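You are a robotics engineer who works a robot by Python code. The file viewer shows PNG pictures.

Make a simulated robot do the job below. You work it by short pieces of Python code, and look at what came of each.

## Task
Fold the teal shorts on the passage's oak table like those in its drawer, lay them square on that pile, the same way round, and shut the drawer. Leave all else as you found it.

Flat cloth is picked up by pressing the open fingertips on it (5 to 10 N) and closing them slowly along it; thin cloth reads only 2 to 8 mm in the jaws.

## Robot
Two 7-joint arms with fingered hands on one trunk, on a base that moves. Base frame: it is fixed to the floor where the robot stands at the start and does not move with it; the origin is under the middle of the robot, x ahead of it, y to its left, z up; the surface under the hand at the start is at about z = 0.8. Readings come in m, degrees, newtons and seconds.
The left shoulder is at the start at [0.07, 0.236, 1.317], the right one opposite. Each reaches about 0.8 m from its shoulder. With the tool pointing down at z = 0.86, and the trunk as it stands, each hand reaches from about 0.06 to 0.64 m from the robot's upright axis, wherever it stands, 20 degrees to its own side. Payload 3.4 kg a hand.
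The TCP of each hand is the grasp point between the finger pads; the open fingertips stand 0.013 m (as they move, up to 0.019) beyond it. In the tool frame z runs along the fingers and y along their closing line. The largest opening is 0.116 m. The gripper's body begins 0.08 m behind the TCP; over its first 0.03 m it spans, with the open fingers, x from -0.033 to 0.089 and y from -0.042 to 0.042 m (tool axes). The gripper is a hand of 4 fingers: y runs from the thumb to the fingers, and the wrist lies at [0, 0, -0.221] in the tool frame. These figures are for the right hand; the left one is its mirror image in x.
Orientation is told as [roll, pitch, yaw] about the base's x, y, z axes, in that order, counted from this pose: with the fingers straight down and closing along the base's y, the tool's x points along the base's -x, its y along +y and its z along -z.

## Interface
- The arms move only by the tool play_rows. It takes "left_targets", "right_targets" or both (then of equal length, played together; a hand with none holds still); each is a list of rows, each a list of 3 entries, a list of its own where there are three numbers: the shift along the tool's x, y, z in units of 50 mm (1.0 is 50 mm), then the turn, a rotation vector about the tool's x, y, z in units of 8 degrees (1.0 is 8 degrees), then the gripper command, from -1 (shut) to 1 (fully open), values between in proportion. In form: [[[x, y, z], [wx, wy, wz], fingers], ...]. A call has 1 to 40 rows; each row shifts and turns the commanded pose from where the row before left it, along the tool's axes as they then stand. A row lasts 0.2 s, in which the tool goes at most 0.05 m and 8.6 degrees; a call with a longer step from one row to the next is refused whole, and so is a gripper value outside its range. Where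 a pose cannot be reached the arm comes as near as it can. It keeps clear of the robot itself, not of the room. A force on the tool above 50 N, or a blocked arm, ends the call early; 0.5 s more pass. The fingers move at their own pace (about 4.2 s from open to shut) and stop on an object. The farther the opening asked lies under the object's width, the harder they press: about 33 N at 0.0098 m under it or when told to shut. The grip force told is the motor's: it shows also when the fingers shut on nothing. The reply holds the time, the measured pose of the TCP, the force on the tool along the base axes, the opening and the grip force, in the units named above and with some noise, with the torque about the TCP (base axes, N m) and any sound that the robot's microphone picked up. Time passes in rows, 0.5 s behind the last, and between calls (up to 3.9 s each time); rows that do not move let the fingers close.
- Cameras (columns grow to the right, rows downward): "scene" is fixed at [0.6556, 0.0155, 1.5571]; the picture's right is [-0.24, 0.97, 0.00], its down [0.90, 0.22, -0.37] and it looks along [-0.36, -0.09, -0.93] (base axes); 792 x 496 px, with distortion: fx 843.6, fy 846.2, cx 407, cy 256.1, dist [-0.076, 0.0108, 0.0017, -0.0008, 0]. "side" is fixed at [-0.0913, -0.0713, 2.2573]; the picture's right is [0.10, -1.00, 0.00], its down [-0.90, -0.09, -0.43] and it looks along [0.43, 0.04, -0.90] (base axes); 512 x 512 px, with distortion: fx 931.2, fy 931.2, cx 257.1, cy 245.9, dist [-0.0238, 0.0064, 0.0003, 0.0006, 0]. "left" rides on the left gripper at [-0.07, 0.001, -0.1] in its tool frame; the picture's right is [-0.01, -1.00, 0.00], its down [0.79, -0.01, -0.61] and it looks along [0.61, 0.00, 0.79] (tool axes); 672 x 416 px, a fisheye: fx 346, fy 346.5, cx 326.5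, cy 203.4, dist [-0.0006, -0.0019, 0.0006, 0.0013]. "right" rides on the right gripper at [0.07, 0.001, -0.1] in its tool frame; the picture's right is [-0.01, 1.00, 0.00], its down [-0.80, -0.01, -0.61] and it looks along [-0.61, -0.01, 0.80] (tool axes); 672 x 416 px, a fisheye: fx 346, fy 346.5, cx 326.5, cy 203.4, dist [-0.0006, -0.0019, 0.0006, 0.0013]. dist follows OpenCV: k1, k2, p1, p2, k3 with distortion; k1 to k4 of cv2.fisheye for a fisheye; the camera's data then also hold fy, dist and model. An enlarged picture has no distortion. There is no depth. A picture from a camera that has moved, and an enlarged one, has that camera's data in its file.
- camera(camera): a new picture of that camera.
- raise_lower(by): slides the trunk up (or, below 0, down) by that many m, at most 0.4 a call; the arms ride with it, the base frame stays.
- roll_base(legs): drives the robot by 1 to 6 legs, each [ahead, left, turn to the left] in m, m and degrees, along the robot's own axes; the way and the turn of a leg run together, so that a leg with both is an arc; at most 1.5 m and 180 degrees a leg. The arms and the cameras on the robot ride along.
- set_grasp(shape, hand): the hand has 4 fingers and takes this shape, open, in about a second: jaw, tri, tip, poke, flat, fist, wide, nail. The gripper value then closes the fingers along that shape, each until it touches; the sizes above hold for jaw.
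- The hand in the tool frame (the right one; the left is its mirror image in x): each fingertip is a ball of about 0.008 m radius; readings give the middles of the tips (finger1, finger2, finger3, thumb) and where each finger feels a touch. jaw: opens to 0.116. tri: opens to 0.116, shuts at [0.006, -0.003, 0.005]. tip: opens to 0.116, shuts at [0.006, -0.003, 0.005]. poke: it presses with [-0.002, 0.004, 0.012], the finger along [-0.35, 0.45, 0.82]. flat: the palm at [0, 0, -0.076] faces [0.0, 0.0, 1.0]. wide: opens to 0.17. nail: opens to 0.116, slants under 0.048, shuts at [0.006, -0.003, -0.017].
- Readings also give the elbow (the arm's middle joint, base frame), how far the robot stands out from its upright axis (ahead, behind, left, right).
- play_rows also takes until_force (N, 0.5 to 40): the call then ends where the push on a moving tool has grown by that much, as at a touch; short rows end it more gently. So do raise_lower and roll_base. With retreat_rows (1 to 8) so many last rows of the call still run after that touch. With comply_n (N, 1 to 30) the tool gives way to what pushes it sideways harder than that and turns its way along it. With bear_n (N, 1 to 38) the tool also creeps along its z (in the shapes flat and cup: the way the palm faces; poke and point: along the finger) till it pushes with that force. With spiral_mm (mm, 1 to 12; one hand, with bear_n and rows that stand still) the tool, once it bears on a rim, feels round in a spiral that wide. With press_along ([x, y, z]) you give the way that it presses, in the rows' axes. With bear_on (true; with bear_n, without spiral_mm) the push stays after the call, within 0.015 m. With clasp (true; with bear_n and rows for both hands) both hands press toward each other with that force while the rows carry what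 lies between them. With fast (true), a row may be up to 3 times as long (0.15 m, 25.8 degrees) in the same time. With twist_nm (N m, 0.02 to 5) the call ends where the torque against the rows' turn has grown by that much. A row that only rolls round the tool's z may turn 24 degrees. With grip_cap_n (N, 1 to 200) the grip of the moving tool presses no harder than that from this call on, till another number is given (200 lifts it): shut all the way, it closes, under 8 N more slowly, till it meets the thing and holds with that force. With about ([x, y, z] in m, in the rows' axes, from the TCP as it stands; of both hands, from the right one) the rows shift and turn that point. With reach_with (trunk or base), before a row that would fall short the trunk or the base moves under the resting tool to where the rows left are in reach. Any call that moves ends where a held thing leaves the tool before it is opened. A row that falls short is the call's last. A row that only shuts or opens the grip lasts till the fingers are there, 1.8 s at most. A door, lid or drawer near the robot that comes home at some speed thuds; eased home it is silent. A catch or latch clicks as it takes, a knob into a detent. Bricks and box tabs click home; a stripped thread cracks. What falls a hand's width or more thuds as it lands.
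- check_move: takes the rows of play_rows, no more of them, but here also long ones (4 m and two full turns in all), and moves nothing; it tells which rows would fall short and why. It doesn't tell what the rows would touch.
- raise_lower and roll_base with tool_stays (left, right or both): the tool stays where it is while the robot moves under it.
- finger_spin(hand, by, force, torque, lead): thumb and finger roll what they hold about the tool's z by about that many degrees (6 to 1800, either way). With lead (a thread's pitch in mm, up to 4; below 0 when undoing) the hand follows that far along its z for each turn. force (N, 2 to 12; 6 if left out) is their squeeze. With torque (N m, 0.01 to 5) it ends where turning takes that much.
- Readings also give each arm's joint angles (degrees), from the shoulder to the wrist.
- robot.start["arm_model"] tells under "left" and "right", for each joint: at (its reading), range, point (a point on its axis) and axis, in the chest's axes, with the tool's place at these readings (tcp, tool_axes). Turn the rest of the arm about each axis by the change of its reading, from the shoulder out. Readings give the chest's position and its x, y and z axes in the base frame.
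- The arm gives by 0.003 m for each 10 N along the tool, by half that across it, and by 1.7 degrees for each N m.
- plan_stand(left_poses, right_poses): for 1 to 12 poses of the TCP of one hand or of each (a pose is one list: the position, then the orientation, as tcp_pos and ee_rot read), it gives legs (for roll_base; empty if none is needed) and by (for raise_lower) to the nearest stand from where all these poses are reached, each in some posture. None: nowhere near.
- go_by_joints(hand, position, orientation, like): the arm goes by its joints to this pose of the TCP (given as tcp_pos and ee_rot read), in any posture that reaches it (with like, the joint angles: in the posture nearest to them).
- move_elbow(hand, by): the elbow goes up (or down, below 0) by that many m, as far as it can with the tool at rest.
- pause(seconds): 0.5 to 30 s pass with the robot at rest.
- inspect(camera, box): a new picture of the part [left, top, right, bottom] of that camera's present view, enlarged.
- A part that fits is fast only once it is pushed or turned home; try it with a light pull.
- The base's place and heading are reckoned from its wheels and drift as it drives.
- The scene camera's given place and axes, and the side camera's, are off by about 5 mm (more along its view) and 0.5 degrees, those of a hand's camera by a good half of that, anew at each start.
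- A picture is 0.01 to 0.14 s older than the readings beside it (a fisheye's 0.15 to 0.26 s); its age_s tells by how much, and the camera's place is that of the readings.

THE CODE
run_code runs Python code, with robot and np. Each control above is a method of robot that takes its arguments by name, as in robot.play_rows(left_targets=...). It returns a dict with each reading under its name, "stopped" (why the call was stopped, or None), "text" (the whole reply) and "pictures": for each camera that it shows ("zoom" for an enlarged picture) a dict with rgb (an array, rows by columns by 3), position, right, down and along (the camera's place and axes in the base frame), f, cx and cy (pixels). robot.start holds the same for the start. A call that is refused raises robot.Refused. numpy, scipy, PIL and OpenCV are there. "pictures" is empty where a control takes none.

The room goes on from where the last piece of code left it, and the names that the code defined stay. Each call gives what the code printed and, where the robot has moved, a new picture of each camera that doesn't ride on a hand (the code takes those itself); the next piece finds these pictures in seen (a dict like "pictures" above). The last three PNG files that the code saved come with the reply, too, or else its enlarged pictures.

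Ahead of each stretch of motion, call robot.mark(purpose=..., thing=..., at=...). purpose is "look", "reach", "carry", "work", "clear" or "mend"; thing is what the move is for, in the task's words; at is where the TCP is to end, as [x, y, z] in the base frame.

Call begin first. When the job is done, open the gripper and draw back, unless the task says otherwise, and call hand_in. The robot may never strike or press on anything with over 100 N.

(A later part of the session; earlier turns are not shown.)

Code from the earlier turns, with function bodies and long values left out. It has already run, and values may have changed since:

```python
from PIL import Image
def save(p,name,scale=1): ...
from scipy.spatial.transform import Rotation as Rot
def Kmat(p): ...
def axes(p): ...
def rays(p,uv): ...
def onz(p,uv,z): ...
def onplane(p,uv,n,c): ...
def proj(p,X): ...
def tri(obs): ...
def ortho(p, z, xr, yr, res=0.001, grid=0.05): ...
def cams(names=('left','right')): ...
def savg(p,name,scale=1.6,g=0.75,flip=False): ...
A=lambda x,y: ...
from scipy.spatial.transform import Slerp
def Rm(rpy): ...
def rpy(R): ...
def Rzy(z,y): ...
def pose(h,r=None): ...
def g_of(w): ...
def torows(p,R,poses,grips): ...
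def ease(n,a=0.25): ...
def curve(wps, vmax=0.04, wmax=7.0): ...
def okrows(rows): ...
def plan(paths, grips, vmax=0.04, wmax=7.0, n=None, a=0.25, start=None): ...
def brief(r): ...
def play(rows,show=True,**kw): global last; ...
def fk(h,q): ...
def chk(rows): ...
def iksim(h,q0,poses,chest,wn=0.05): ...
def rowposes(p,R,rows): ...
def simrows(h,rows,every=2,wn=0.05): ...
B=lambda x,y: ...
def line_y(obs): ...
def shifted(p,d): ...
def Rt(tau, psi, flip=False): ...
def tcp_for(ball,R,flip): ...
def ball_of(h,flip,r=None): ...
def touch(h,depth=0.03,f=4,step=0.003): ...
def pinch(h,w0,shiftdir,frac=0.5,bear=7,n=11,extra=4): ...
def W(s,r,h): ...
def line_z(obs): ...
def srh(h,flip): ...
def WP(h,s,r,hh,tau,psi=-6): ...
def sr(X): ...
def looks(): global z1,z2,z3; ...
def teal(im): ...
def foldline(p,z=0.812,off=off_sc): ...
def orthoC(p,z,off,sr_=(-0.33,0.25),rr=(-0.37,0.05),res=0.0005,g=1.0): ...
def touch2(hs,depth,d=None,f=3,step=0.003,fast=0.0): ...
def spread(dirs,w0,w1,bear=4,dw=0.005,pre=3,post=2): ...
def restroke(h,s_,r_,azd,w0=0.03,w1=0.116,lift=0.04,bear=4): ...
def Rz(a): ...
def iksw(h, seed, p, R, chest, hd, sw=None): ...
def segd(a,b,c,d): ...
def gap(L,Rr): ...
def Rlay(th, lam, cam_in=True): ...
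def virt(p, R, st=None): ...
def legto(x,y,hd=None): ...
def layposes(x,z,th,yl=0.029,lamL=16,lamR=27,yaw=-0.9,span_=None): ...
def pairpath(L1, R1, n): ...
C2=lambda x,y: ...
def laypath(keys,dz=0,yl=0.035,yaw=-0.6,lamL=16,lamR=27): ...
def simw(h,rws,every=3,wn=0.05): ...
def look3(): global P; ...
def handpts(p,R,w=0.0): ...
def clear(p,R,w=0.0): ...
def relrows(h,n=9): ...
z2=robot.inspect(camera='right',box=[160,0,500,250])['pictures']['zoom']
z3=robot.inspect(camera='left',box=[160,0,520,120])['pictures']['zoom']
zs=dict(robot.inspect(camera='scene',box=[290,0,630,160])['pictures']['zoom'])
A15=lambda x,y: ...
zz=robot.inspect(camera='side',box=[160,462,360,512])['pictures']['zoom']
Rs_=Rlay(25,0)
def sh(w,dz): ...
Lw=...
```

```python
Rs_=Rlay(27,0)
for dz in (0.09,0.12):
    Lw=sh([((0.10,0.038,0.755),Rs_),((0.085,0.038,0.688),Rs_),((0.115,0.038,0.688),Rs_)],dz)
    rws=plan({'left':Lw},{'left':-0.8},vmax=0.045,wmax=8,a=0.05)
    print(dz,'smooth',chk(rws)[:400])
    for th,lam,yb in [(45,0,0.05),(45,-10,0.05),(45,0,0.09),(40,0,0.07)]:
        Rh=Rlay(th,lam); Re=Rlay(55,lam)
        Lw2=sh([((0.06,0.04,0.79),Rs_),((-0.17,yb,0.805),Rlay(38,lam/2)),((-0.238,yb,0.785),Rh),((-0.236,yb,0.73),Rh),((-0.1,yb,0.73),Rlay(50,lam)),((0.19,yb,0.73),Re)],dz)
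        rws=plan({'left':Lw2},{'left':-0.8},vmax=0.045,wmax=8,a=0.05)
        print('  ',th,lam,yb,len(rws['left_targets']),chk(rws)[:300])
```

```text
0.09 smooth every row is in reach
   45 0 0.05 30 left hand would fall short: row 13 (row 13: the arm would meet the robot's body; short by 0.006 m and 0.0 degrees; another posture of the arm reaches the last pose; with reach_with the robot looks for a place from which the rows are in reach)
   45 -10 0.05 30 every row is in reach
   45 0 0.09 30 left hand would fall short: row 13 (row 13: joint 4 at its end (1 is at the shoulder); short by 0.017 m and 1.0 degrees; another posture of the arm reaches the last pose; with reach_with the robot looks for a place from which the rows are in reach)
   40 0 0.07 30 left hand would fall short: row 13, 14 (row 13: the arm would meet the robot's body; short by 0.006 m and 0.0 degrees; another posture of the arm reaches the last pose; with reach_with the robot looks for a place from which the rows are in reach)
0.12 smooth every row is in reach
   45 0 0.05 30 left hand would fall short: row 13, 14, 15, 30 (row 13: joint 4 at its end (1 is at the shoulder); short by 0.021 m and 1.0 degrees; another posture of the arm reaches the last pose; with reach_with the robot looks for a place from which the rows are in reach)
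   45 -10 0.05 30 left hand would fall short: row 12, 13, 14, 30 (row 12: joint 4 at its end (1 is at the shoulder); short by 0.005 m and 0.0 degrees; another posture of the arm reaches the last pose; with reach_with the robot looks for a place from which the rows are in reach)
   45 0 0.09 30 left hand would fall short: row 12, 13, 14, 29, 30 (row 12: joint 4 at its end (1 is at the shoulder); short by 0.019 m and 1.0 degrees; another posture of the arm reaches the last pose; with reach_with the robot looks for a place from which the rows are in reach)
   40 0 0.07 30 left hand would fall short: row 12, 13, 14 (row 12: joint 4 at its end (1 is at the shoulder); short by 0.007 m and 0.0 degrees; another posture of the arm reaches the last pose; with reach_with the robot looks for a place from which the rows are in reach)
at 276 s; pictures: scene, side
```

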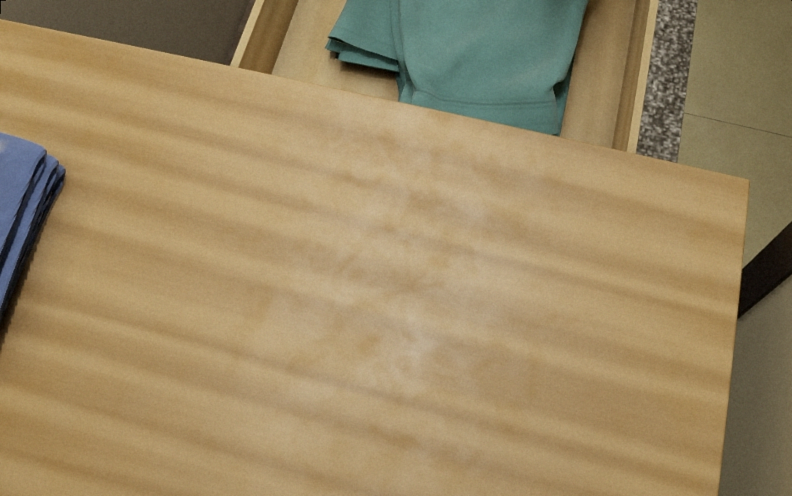

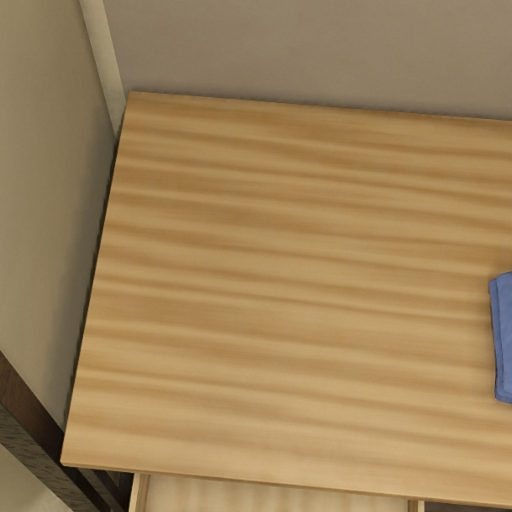

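```python
Rs_=Rlay(27,0)
gl=g_of(0.013); g0=g_of(0.036)
rws=plan({'left':[(np.array([0.098,0.038,0.83]),Rs_)],'right':[(np.array([0.03,-0.2,0.975]),Rlay(18,25))]},{'left':lambda u:g0+(gl-g0)*u,'right':g0},vmax=0.03,wmax=5)
print(len(rws['left_targets']),chk(rws))
simw('right',rws['right_targets']); simw('left',rws['left_targets'])
```

```text
8 every row is in reach
right 0 [  -0.   57.  -36.  131. -140.   55. -128.] 0.0 [-0.35  -0.497  1.089]
right 3 [  17.   60.  -39.  125. -123.   60. -132.] 0.0 [-0.305 -0.502  1.113]
right 6 [  34.   58.  -43.  116. -110.   67. -138.] 0.0 [-0.265 -0.495  1.132]
right 7 [  37.   58.  -44.  114. -108.   68. -138.] 0.0 [-0.259 -0.495  1.138]
left 0 [  34.   21.  -73.  112.   13. -108.   71.] 0.0 [-0.261  0.274  1.039]
left 3 [ 39.  21. -70.  98.  18. -90.  65.] 0.0 [-0.24   0.275  1.055]
left 6 [ 44.  17. -68.  79.  24. -71.  56.] 0.0 [-0.219  0.257  1.068]
left 7 [ 45.  16. -67.  75.  25. -69.  54.] 0.0 [-0.215  0.252  1.07 ]
at 276 s; pictures: scene, side
```

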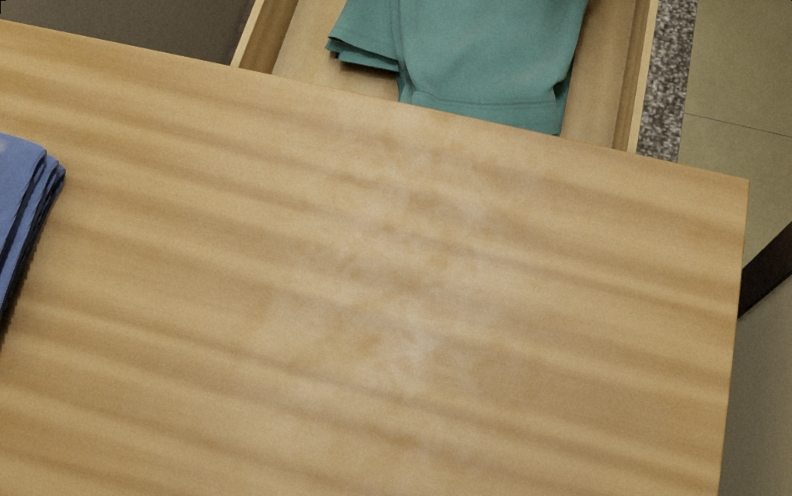

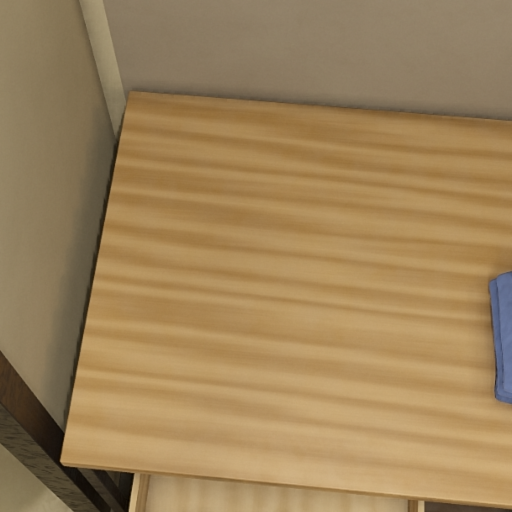

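```python
rws=plan({'left':[(np.array([0.098,0.038,0.83]),Rs_)],'right':[(np.array([0.11,-0.2,0.975]),Rlay(10,27))]},{'left':lambda u:g0+(gl-g0)*u,'right':g0},vmax=0.03,wmax=5)
c=chk(rws); print(len(rws['left_targets']),c)
if c.startswith('every'):
    robot.mark(purpose='reach',thing='teal shorts',at=[0.098,0.038,0.75])
    play(rws,show=False)
    last=robot.raise_lower(by=-0.08); brief(last)
    P=cams(('scene','left','right'))
    z2=robot.inspect(camera='right',box=[200,0,460,200])['pictures']['zoom']; savg(z2,'a.png',1.5,0.8)
    savg(P['left'],'b.png',1.6)
    zs=dict(robot.inspect(camera='scene',box=[290,0,630,160])['pictures']['zoom']); zs['position']=np.array(zs['position'])+[-0.012,0.011,0]; savg(zs,'c.png',1.0,0.8)
```

```text
10 every row is in reach
left p [0.0978, 0.0378, 0.7503] rot [26.9, 0.0, -89.9] F [1.6, -1.4, 0.3] w 0.012 gf 0.1 elbow [-0.22, 0.252, 0.983] q [42.6, 15.6, -64.1, 77.2, 22.8, -70.2, 52.9]
right p [0.1103, -0.1988, 0.8956] rot [11.3, 26.4, -84.8] F [-1.1, -0.5, 0.9] w 0.0358 gf 0.0 elbow [-0.2, -0.419, 1.024] q [43.8, 36.4, -34.4, 85.5, -110.2, 84.8, -152.6]
t 280.3 stopped None base [-0.4665, -0.0453, 3.2] out [0.62, 0.26, 0.36, 0.46] chest [-0.4625, -0.0479, 1.1736]
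at 280 s; pictures: scene, side, a.png, b.png, c.png
```

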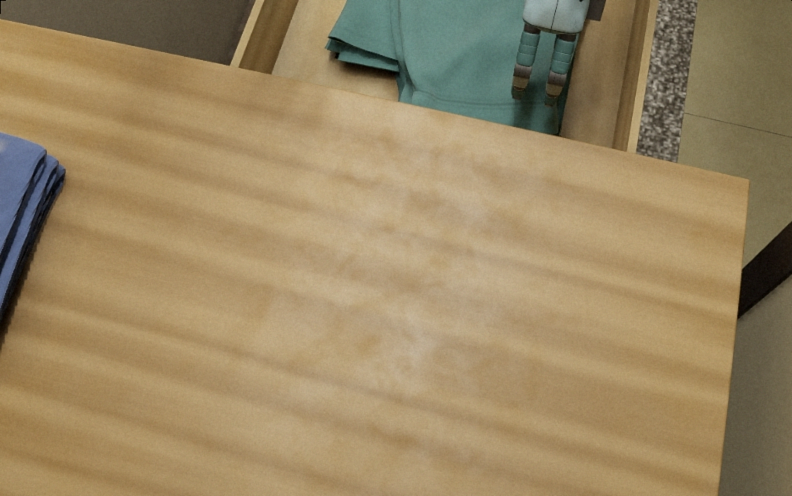

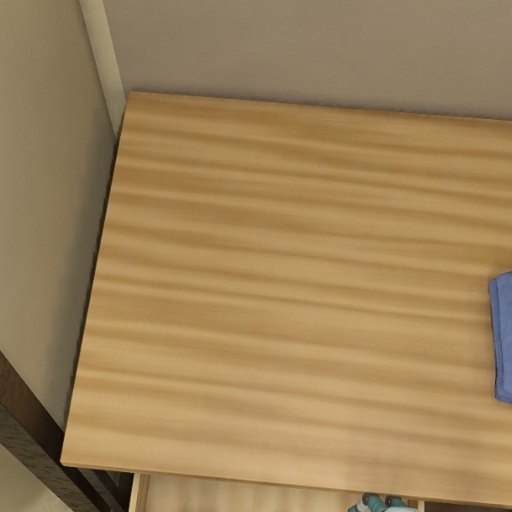

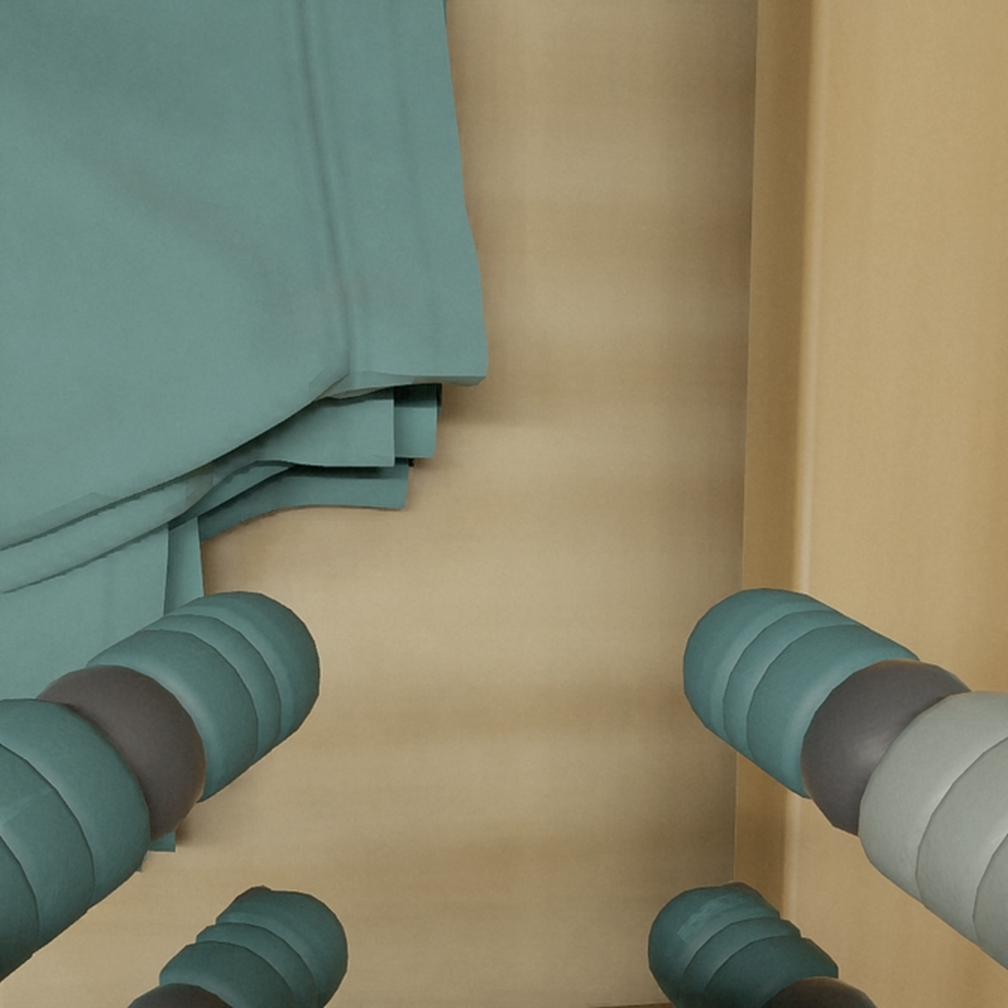

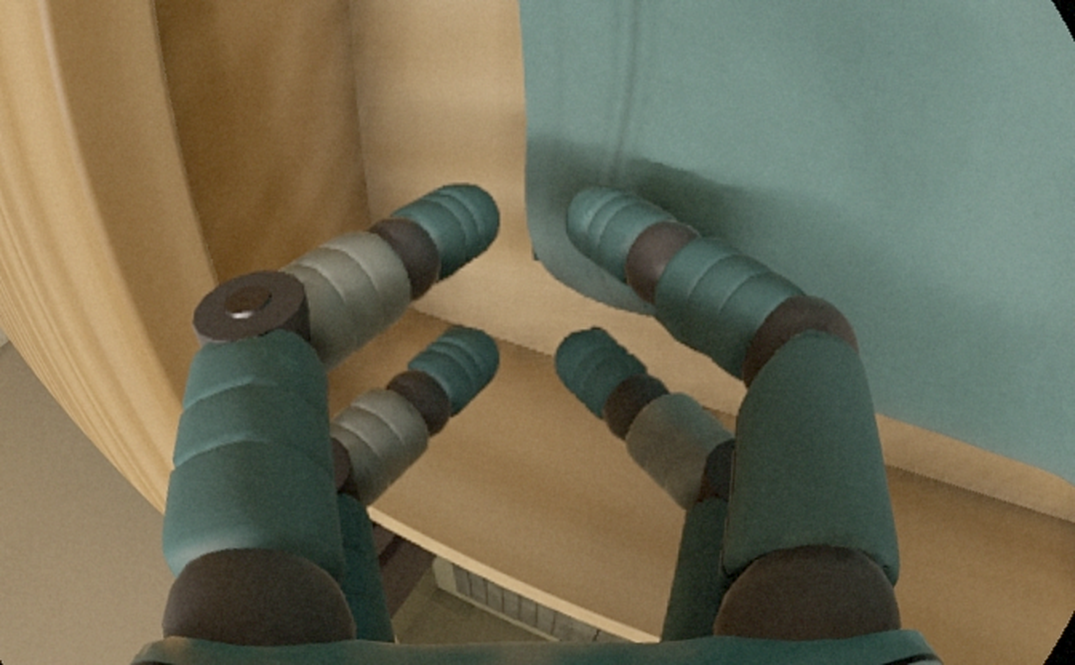

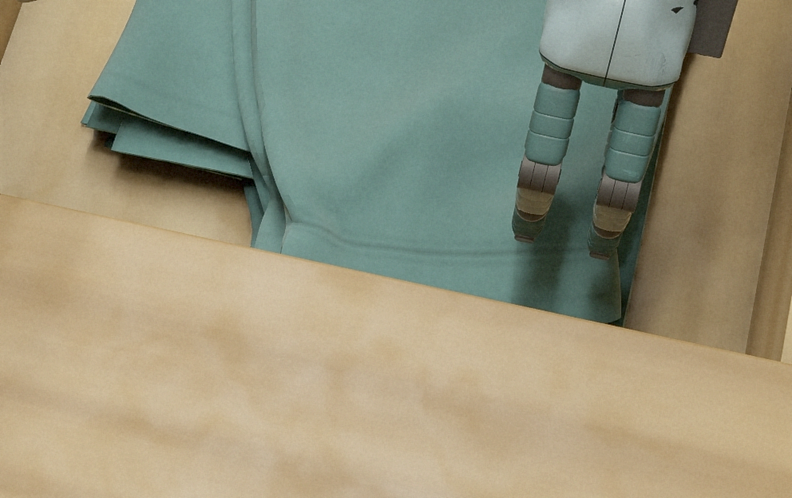

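```python
z2=robot.inspect(camera='right',box=[200,0,440,40])['pictures']['zoom']; savg(z2,'a.png',1.5,0.8)
z3=robot.inspect(camera='left',box=[290,60,460,230])['pictures']['zoom']; savg(z3,'b.png',1.3,0.7)
print(onz(P['left'],[B(535,258)],0.66),onz(P['left'],[B(535,258)],0.65))
```

```text
[[0.1371 0.0816 0.66  ]] [[0.1418 0.088  0.65  ]]
at 280 s; pictures: a.png, b.png
```

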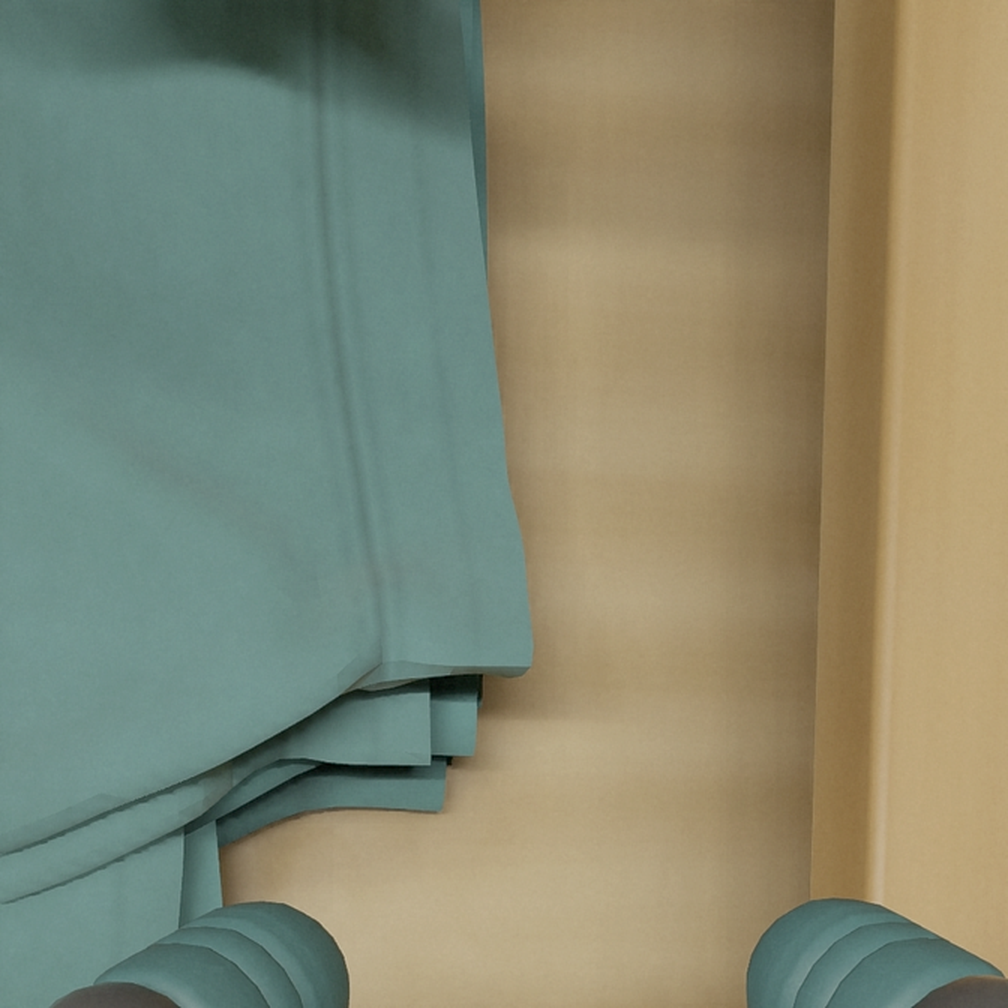

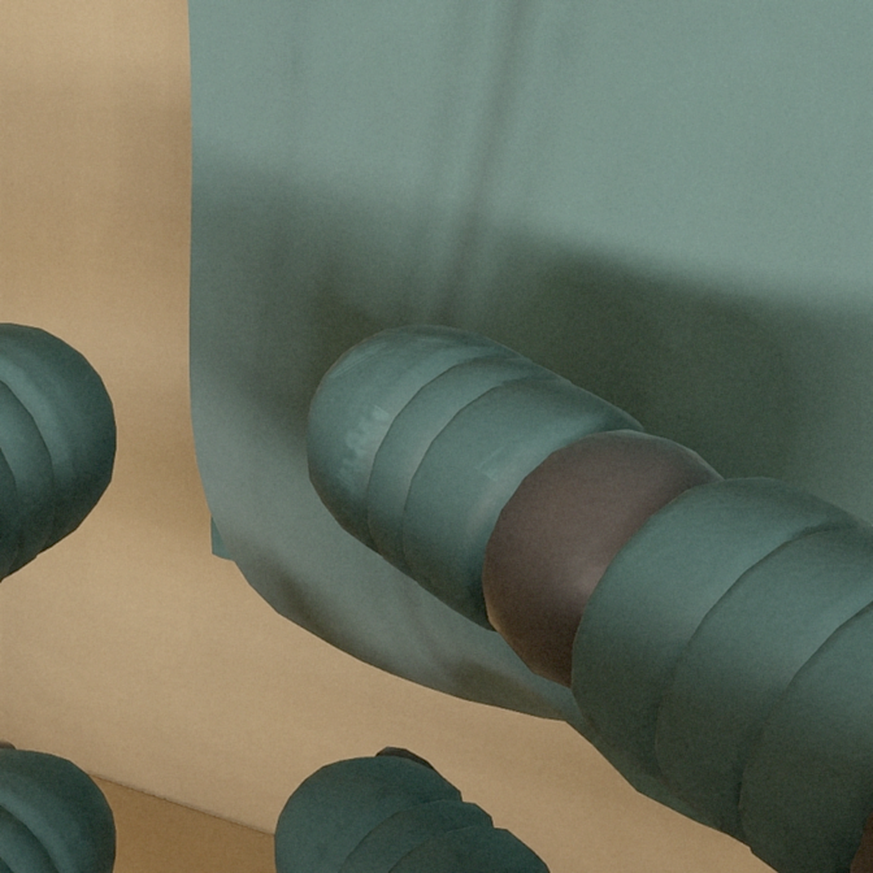

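```python
robot.mark(purpose='work',thing='teal shorts',at=[0.11,0.04,0.68])
p,R=pose('left')
ps=[(np.array([0.104,0.039,0.742]),R),(np.array([0.109,0.04,0.732]),R)]+[(np.array([0.11,0.04,z]),R) for z in np.arange(0.727,0.664,-0.004)]
rws={'left_targets':torows(p,R,ps,[gl]*len(ps))}
print(chk(rws))
play(rws,until_force=6)
P=cams(('left',))
z3=robot.inspect(camera='left',box=[230,60,480,300])['pictures']['zoom']; savg(z3,'b.png',1.2,0.7)
zs=dict(robot.inspect(camera='scene',box=[460,20,630,160])['pictures']['zoom']); savg(zs,'c.png',1.0,0.7)
```

```text
every row is in reach
left p [0.1103, 0.0402, 0.6996] rot [26.8, 0.0, -90.0] F [1.6, 0.3, 3.2] w 0.0124 gf 0.2 elbow [-0.22, 0.227, 0.977] q [41.6, 10.4, -64.6, 62.9, 21.3, -60.2, 50.4]
right p [0.1102, -0.1987, 0.895] rot [11.3, 26.4, -84.8] F [-1.4, 0.1, 0.6] w 0.0358 gf 0.1 elbow [-0.2, -0.418, 1.0241] q [43.7, 36.3, -34.4, 85.2, -110.2, 84.6, -152.7]
t 283.8 stopped stopped in row 13 (left hand): the force on the tool changed by as much as was asked; the commanded pose now lies on the row's line, as far along as the tool got base [-0.4665, -0.0453, 3.2] out [0.62, 0.26, 0.34, 0.46] chest [-0.4631, -0.0478, 1.1738]
  > left joints allow a turn about the tool's z of: [260.0, -150.0]
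  > stopped in row 13 (left hand): the force on the tool changed by as much as was asked; the commanded pose now lies on the row's line, as far along as the tool got
at 284 s; pictures: scene, side, b.png, c.png
```

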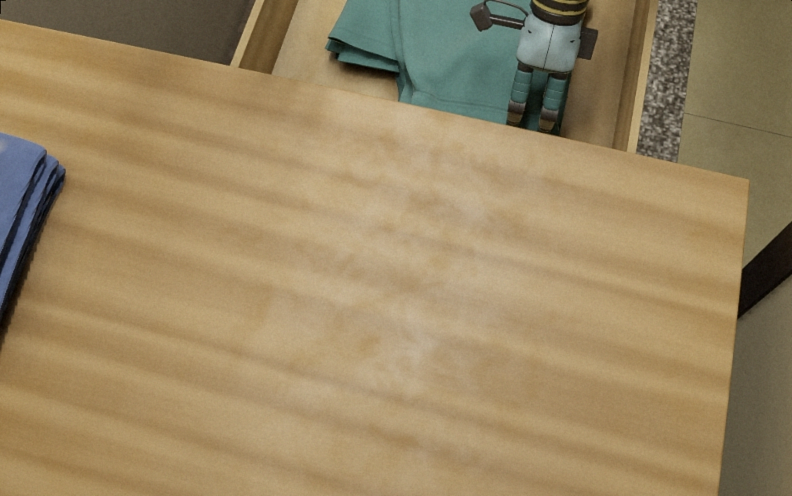

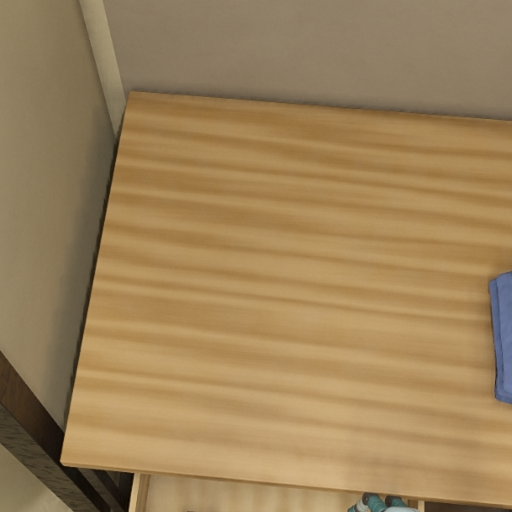

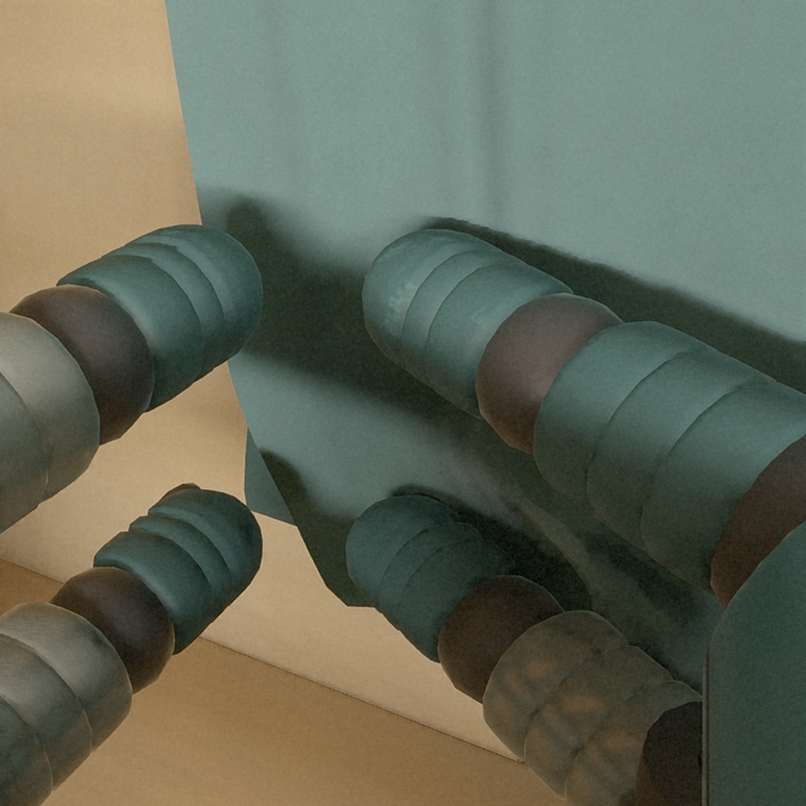

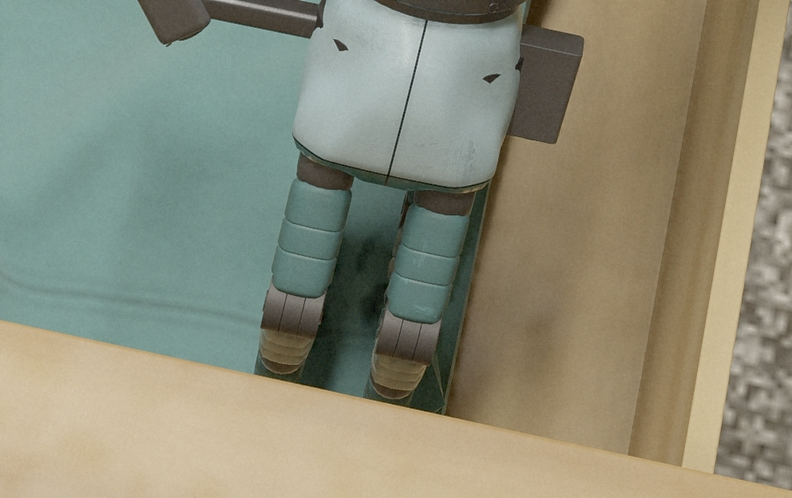

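```python
p,R=pose('left')
last=robot.play_rows(left_targets=[[[0,0,0],[0,0,0],gl]]*5,bear_n=6,press_along=(R.T@np.array([0,0,-1.])).tolist()); brief(last)
robot.mark(purpose='clear',thing='teal shorts',at=[0.05,0.042,0.8])
rws=plan({'left':[(np.array([0.103,0.04,0.735]),Rs_),(np.array([0.05,0.042,0.80]),Rlay(28,-2))]},{'left':gl},vmax=0.025,wmax=5)
play(rws)
P=cams(('left','right'))
z3=robot.inspect(camera='left',box=[180,0,520,220])['pictures']['zoom']; savg(z3,'b.png',1.2,0.7)
z2=robot.inspect(camera='right',box=[60,0,440,160])['pictures']['zoom']; savg(z2,'a.png',1.3,0.8)
zs=dict(robot.inspect(camera='scene',box=[290,0,630,160])['pictures']['zoom']); zs['position']=np.array(zs['position'])+[-0.012,0.011,0]; savg(zs,'c.png',1.6,0.8)
```

```text
left p [0.1103, 0.0401, 0.6993] rot [26.9, 0.0, -89.9] F [2.1, 0.6, 5.8] w 0.0128 gf 0.0 elbow [-0.22, 0.226, 0.977] q [41.6, 10.3, -64.6, 62.6, 21.1, -60.0, 50.5]
right p [0.1097, -0.1988, 0.8953] rot [11.4, 26.4, -84.8] F [-1.2, -0.8, 0.6] w 0.0358 gf 0.1 elbow [-0.2, -0.418, 1.0241] q [43.7, 36.4, -34.4, 85.3, -110.2, 84.6, -152.7]
t 285.1 stopped None base [-0.4665, -0.0453, 3.2] out [0.62, 0.26, 0.34, 0.46] chest [-0.4636, -0.0478, 1.1739]
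  > left_mean force: [1.98, 0.12, 5.16]
  > right_mean force: [-0.93, -0.37, 0.7]
  > left joints allow a turn about the tool's z of: [260.0, -150.0]
left p [0.0494, 0.0418, 0.7983] rot [28.0, -1.5, -91.1] F [1.3, -0.6, -0.3] w 0.0134 gf 0.0 elbow [-0.242, 0.292, 0.98] q [38.8, 24.4, -62.1, 98.6, 22.7, -79.4, 56.6]
right p [0.11, -0.1987, 0.8952] rot [11.3, 26.4, -84.8] F [-1.3, -0.3, 0.8] w 0.0358 gf 0.1 elbow [-0.2, -0.418, 1.0241] q [43.7, 36.4, -34.4, 85.3, -110.2, 84.6, -152.7]
t 287.1 stopped None base [-0.4665, -0.0453, 3.2] out [0.62, 0.26, 0.4, 0.46] chest [-0.4631, -0.0478, 1.1739]
  > left joints allow a turn about the tool's z of: [280.0, -150.0]
at 287 s; pictures: scene, side, b.png, a.png, c.png
```

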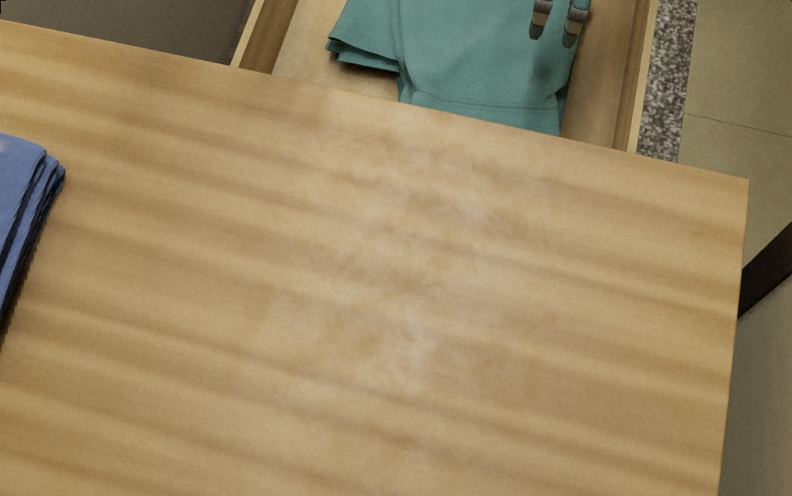

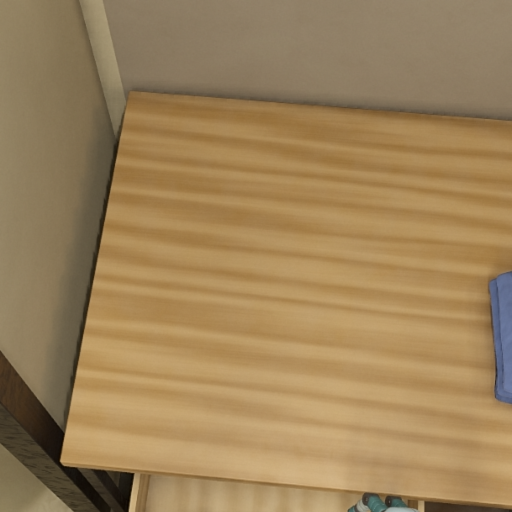

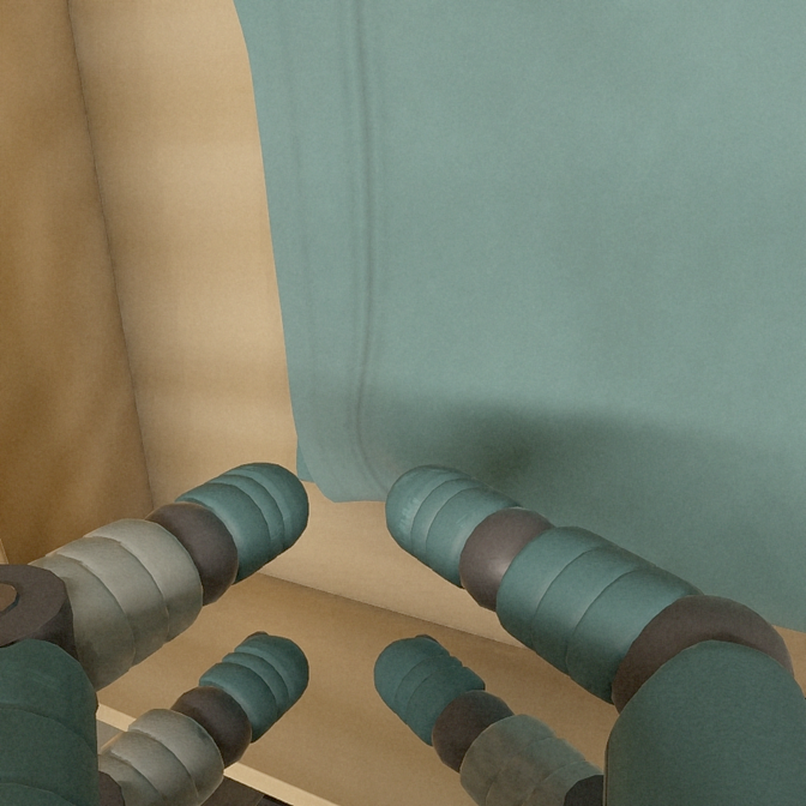

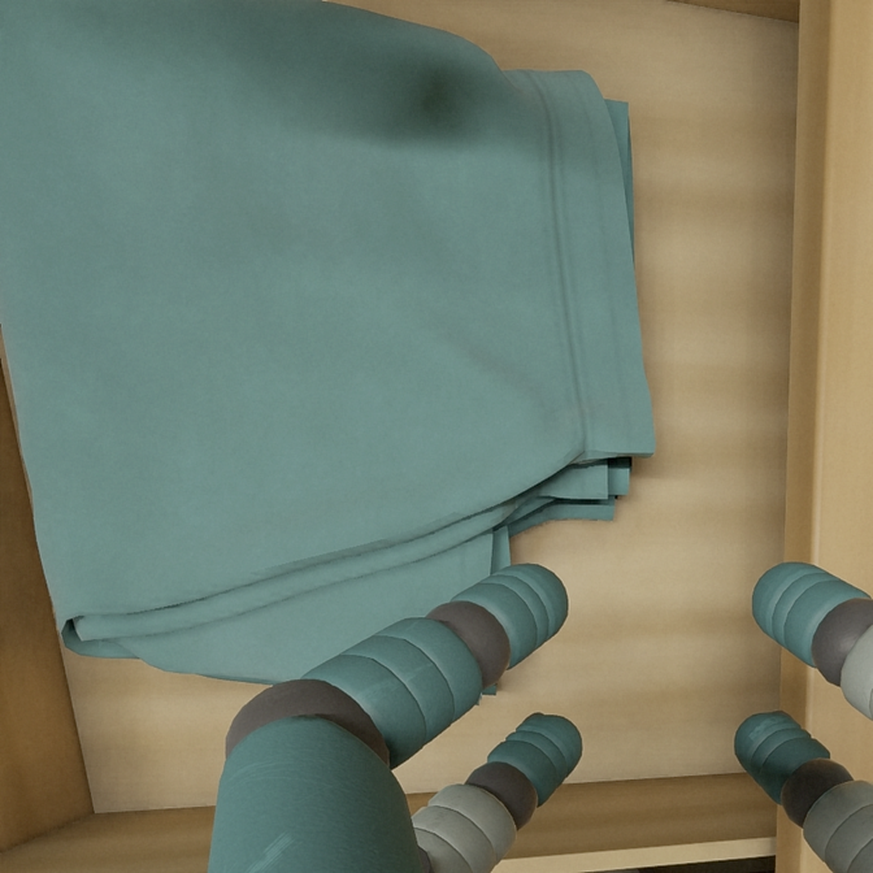

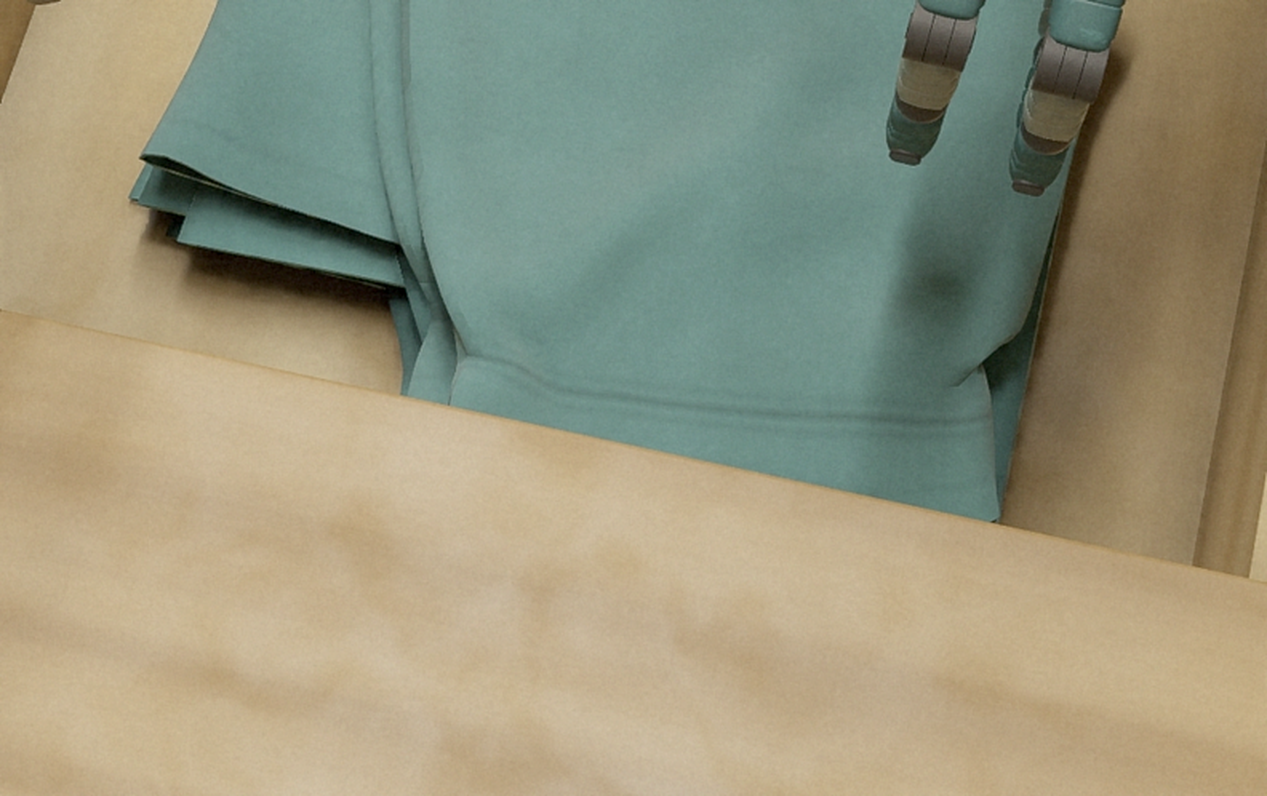

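```python
A13=lambda x,y:((x+0.5)/1.3-0.5,(y+0.5)/1.3-0.5); A12=lambda x,y:((x+0.5)/1.2-0.5,(y+0.5)/1.2-0.5)
print('stitch left',tri([(zs,B(988,412)),(z2,A13(535,72))]))
print('stitch right',tri([(zs,B(465,355)),(z2,A13(583,450))]))
print('waist left',onz(z2,[A13(588,72)],0.69).round(3),'pile',onz(z2,[A13(628,102)],0.668).round(3))
print('waist right top',onz(z2,[A13(654,455)],0.70).round(3),'lower',onz(z2,[A13(607,498)],0.68).round(3),'pile',onz(z2,[A13(629,494)],0.668).round(3))
print('fold right',onz(z2,[A13(64,630)],0.68).round(3))
z4=robot.inspect(camera='right',box=[0,0,400,60])['pictures']['zoom']; savg(z4,'a.png',1.4,0.8)
z5=robot.inspect(camera='left',box=[400,0,672,220])['pictures']['zoom']; savg(z5,'b.png',1.2,0.7)
Image.fromarray(ortho(z4,0.685,(-0.2,0.22),(-0.30,0.18),0.0006)).save('c.png')
```

```text
stitch left (array([0.0888, 0.0703, 0.6957]), [0.0017, 0.0017])
stitch right (array([ 0.1077, -0.0956,  0.6978]), [0.0006, 0.0006])
waist left [[0.115 0.076 0.69 ]] pile [[0.137 0.084 0.668]]
waist right top [[ 0.144 -0.097  0.7  ]] lower [[ 0.121 -0.115  0.68 ]] pile [[ 0.135 -0.11   0.668]]
fold right [[-0.152 -0.185  0.68 ]]
at 287 s; pictures: a.png, b.png, c.png
```

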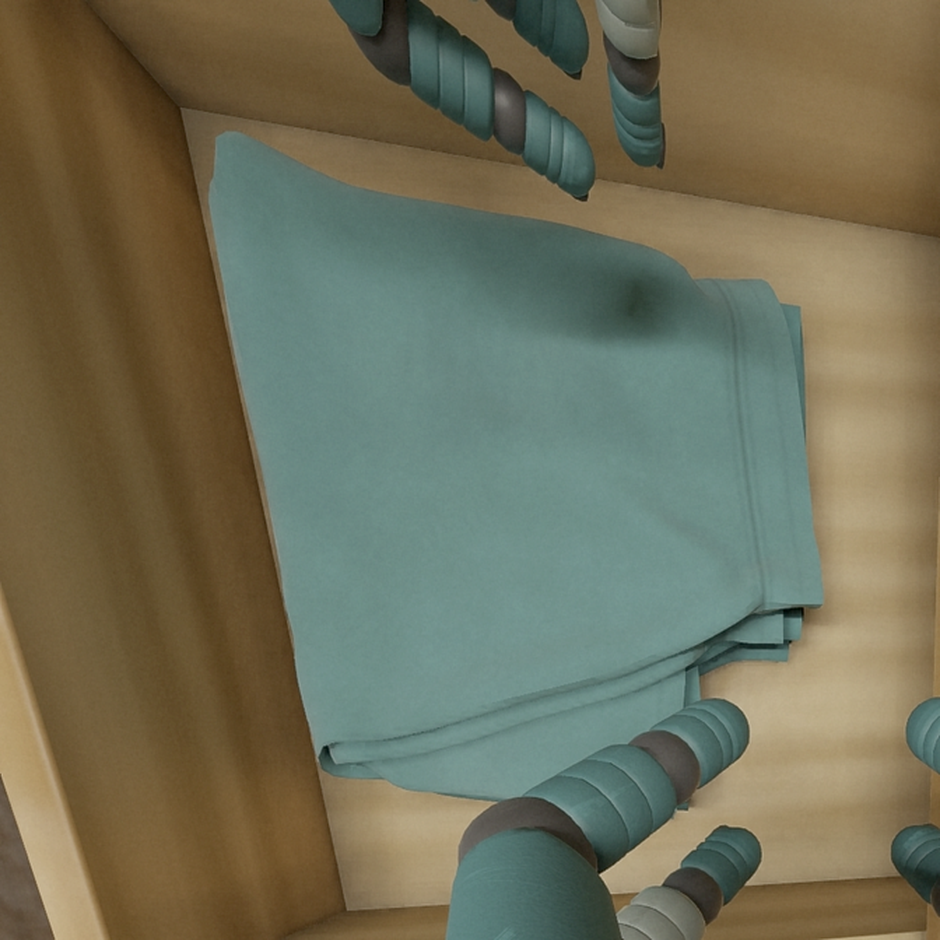

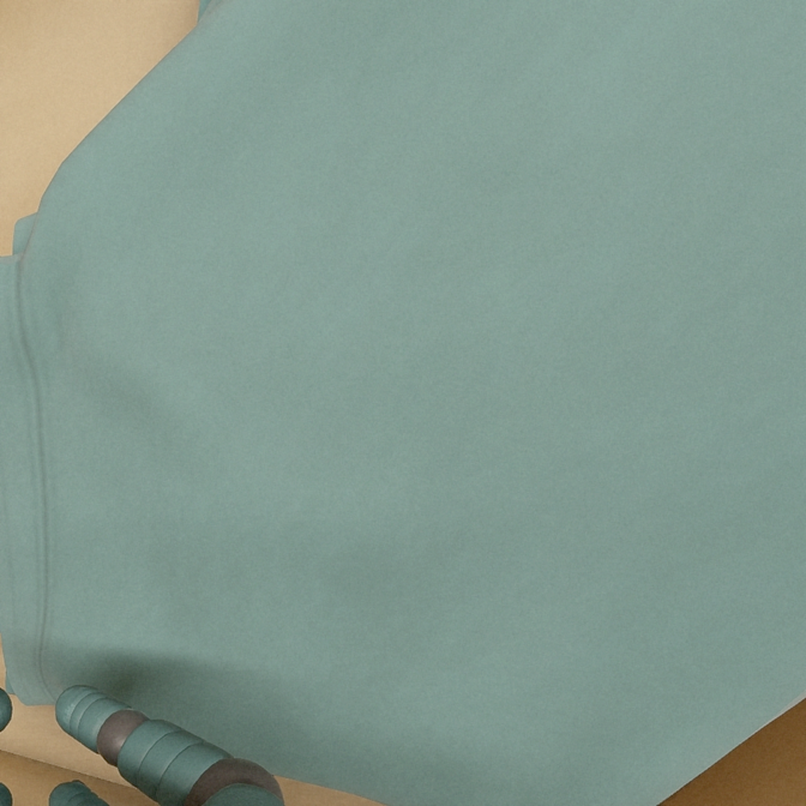

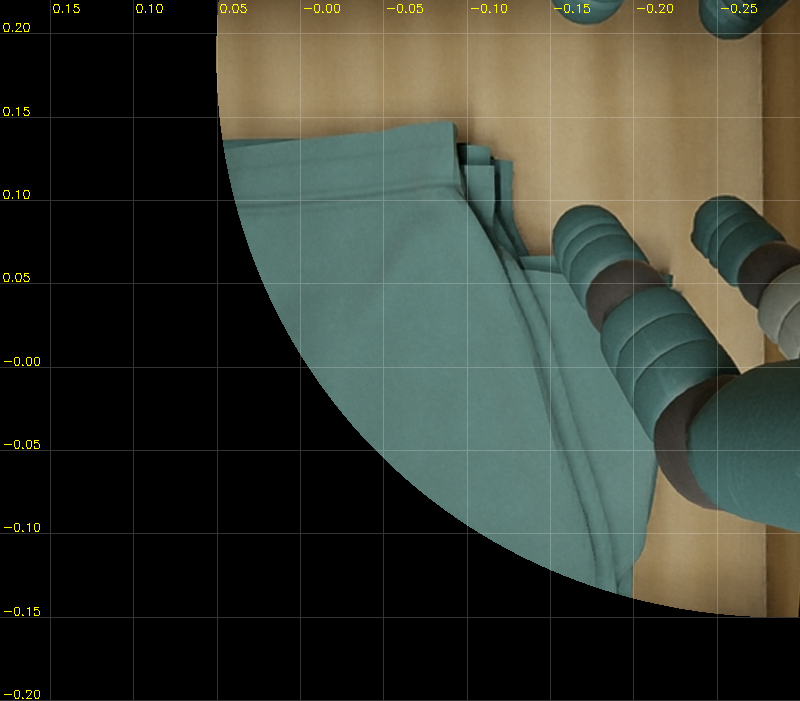

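```python
A14=lambda x,y:((x+0.5)/1.4-0.5,(y+0.5)/1.4-0.5)
for z in (0.69,0.70,0.71,0.72): print(z,onz(z4,[A14(235,133),A14(218,137),A14(350,185),A14(620,240)],z).round(3).tolist(), round(0.0922-0.58*(z-0.69),3))
yb=0.05; Rh=Rlay(46,-10)
Lw=[(np.array([-0.16,yb,0.80]),Rlay(38,-6)),(np.array([-0.232,yb,0.788]),Rlay(44,-10)),(np.array([-0.243,yb,0.755]),Rh),(np.array([-0.238,yb,0.732]),Rh)]
rws=plan({'left':Lw},{'left':gl},vmax=0.035,wmax=6)
print(len(rws['left_targets']),chk(rws))
for p_,R_ in rowposes(*pose('left'),rws['left_targets']):
    X=handpts(p_,R_,0.013)
    d1=np.hypot(np.maximum(0,np.maximum(X[:,0]+0.185,-0.209-X[:,0])),np.maximum(0,X[:,2]-0.767))
    print(p_.round(3),round(d1.min(),3))
simw('left',rws['left_targets'])
```

```text
0.69 [[-0.131, 0.102, 0.69], [-0.139, 0.099, 0.69], [-0.087, 0.089, 0.69], [0.037, 0.084, 0.69]] 0.092
0.7 [[-0.125, 0.093, 0.7], [-0.132, 0.09, 0.7], [-0.081, 0.08, 0.7], [0.039, 0.076, 0.7]] 0.086
0.71 [[-0.118, 0.084, 0.71], [-0.125, 0.082, 0.71], [-0.076, 0.072, 0.71], [0.041, 0.068, 0.71]] 0.081
0.72 [[-0.111, 0.075, 0.72], [-0.117, 0.073, 0.72], [-0.071, 0.064, 0.72], [0.042, 0.06, 0.72]] 0.075
12 every row is in reach
[0.038 0.043 0.799] 0.153
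[0.016 0.044 0.799] 0.132
[-0.018  0.046  0.799] 0.099
[-0.053  0.048  0.8  ] 0.069
[-0.087  0.049  0.8  ] 0.044
[-0.121  0.05   0.8  ] 0.025
[-0.155  0.05   0.8  ] 0.015
[-0.193  0.05   0.798] 0.01
[-0.227  0.05   0.791] 0.028
[-0.242  0.05   0.766] 0.013
[-0.242  0.05   0.743] 0.01
[-0.238  0.05   0.732] 0.006
left 0 [ 38.  26. -63. 101.  22. -79.  58.] 0.0 [-0.246  0.297  0.979]
left 3 [ 28.  36. -68. 122.  10. -81.  68.] 0.0 [-0.298  0.34   0.971]
left 6 [ 14.  45. -76. 138. -12. -82.  77.] 0.0 [-0.361  0.369  0.969]
left 9 [ -2.  51. -86. 135. -45. -72.  91.] 0.0 [-0.426  0.386  0.979]
left 11 [ -4.  49. -84. 127. -47. -67.  94.] 0.0 [-0.432  0.378  0.972]
at 287 s; pictures: scene, side
```

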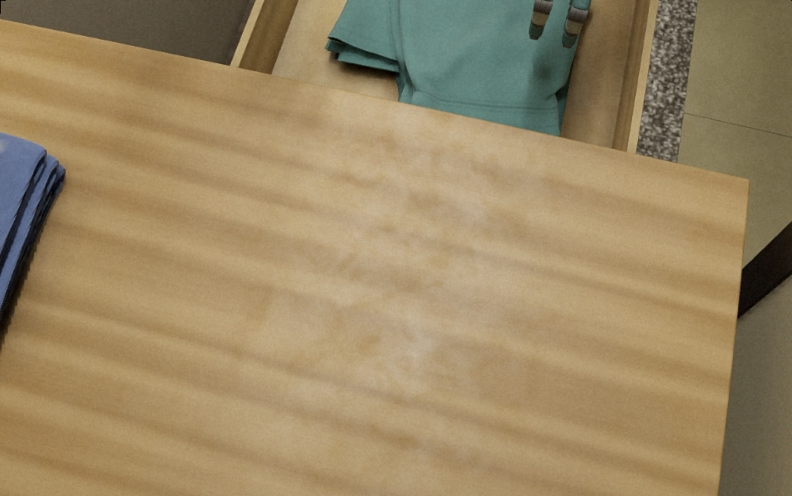

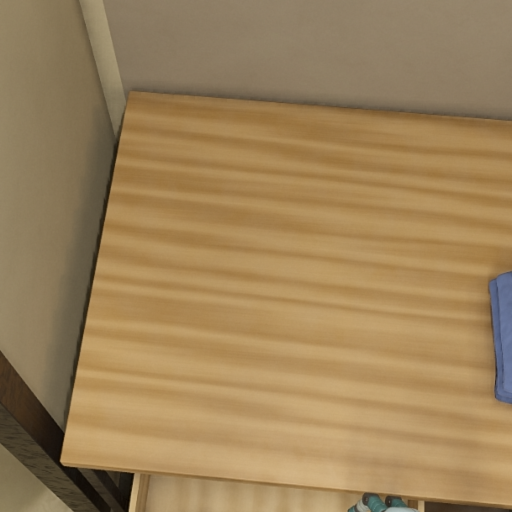

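```python
Lw=[(np.array([-0.16,yb,0.812]),Rlay(37,-6)),(np.array([-0.228,yb,0.798]),Rlay(42,-10)),(np.array([-0.244,yb,0.76]),Rh),(np.array([-0.24,yb,0.728]),Rh)]
rws=plan({'left':Lw},{'left':gl},vmax=0.035,wmax=6)
c=chk(rws); print(len(rws['left_targets']),c)
print([round(float(np.hypot(np.maximum(0,np.maximum(X[:,0]+0.185,-0.209-X[:,0])),np.maximum(0,X[:,2]-0.767)).min()),3) for X in [handpts(p_,R_,0.013) for p_,R_ in rowposes(*pose('left'),rws['left_targets'])]])
full=plan({'left':Lw+[(np.array([-0.05,yb,0.725]),Rlay(53,-10)),(np.array([0.18,yb,0.724]),Rlay(59,-10))]},{'left':gl},vmax=0.04,wmax=6,a=0.05)
c2=chk(full); print(c2)
if c.startswith('every') and c2.startswith('every'):
    robot.mark(purpose='reach',thing='drawer',at=[-0.24,yb,0.728])
    play(rws)
    P=cams(('left','right')); savg(P['left'],'a.png',1.6); savg(P['right'],'b.png',1.6)
```

```text
13 every row is in reach
[0.155, 0.136, 0.109, 0.082, 0.059, 0.041, 0.03, 0.024, 0.022, 0.031, 0.012, 0.011, 0.008]
every row is in reach
left p [-0.2393, 0.0506, 0.7281] rot [46.5, -7.0, -97.2] F [2.1, -1.5, -0.5] w 0.0136 gf 0.1 elbow [-0.413, 0.379, 0.972] q [2.1, 48.8, -90.9, 126.5, -47.0, -69.5, 97.5]
right p [0.1098, -0.1985, 0.8952] rot [11.3, 26.3, -84.8] F [-1.0, -0.3, 0.6] w 0.0358 gf 0.1 elbow [-0.199, -0.418, 1.024] q [43.9, 36.2, -34.5, 84.9, -110.3, 84.6, -152.8]
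t 290.5 stopped None base [-0.4665, -0.0453, 3.2] out [0.62, 0.26, 0.48, 0.46] chest [-0.4644, -0.0474, 1.1737]
  > left joints allow a turn about the tool's z of: [300.0, -170.0]
at 291 s; pictures: scene, side, a.png, b.png
```

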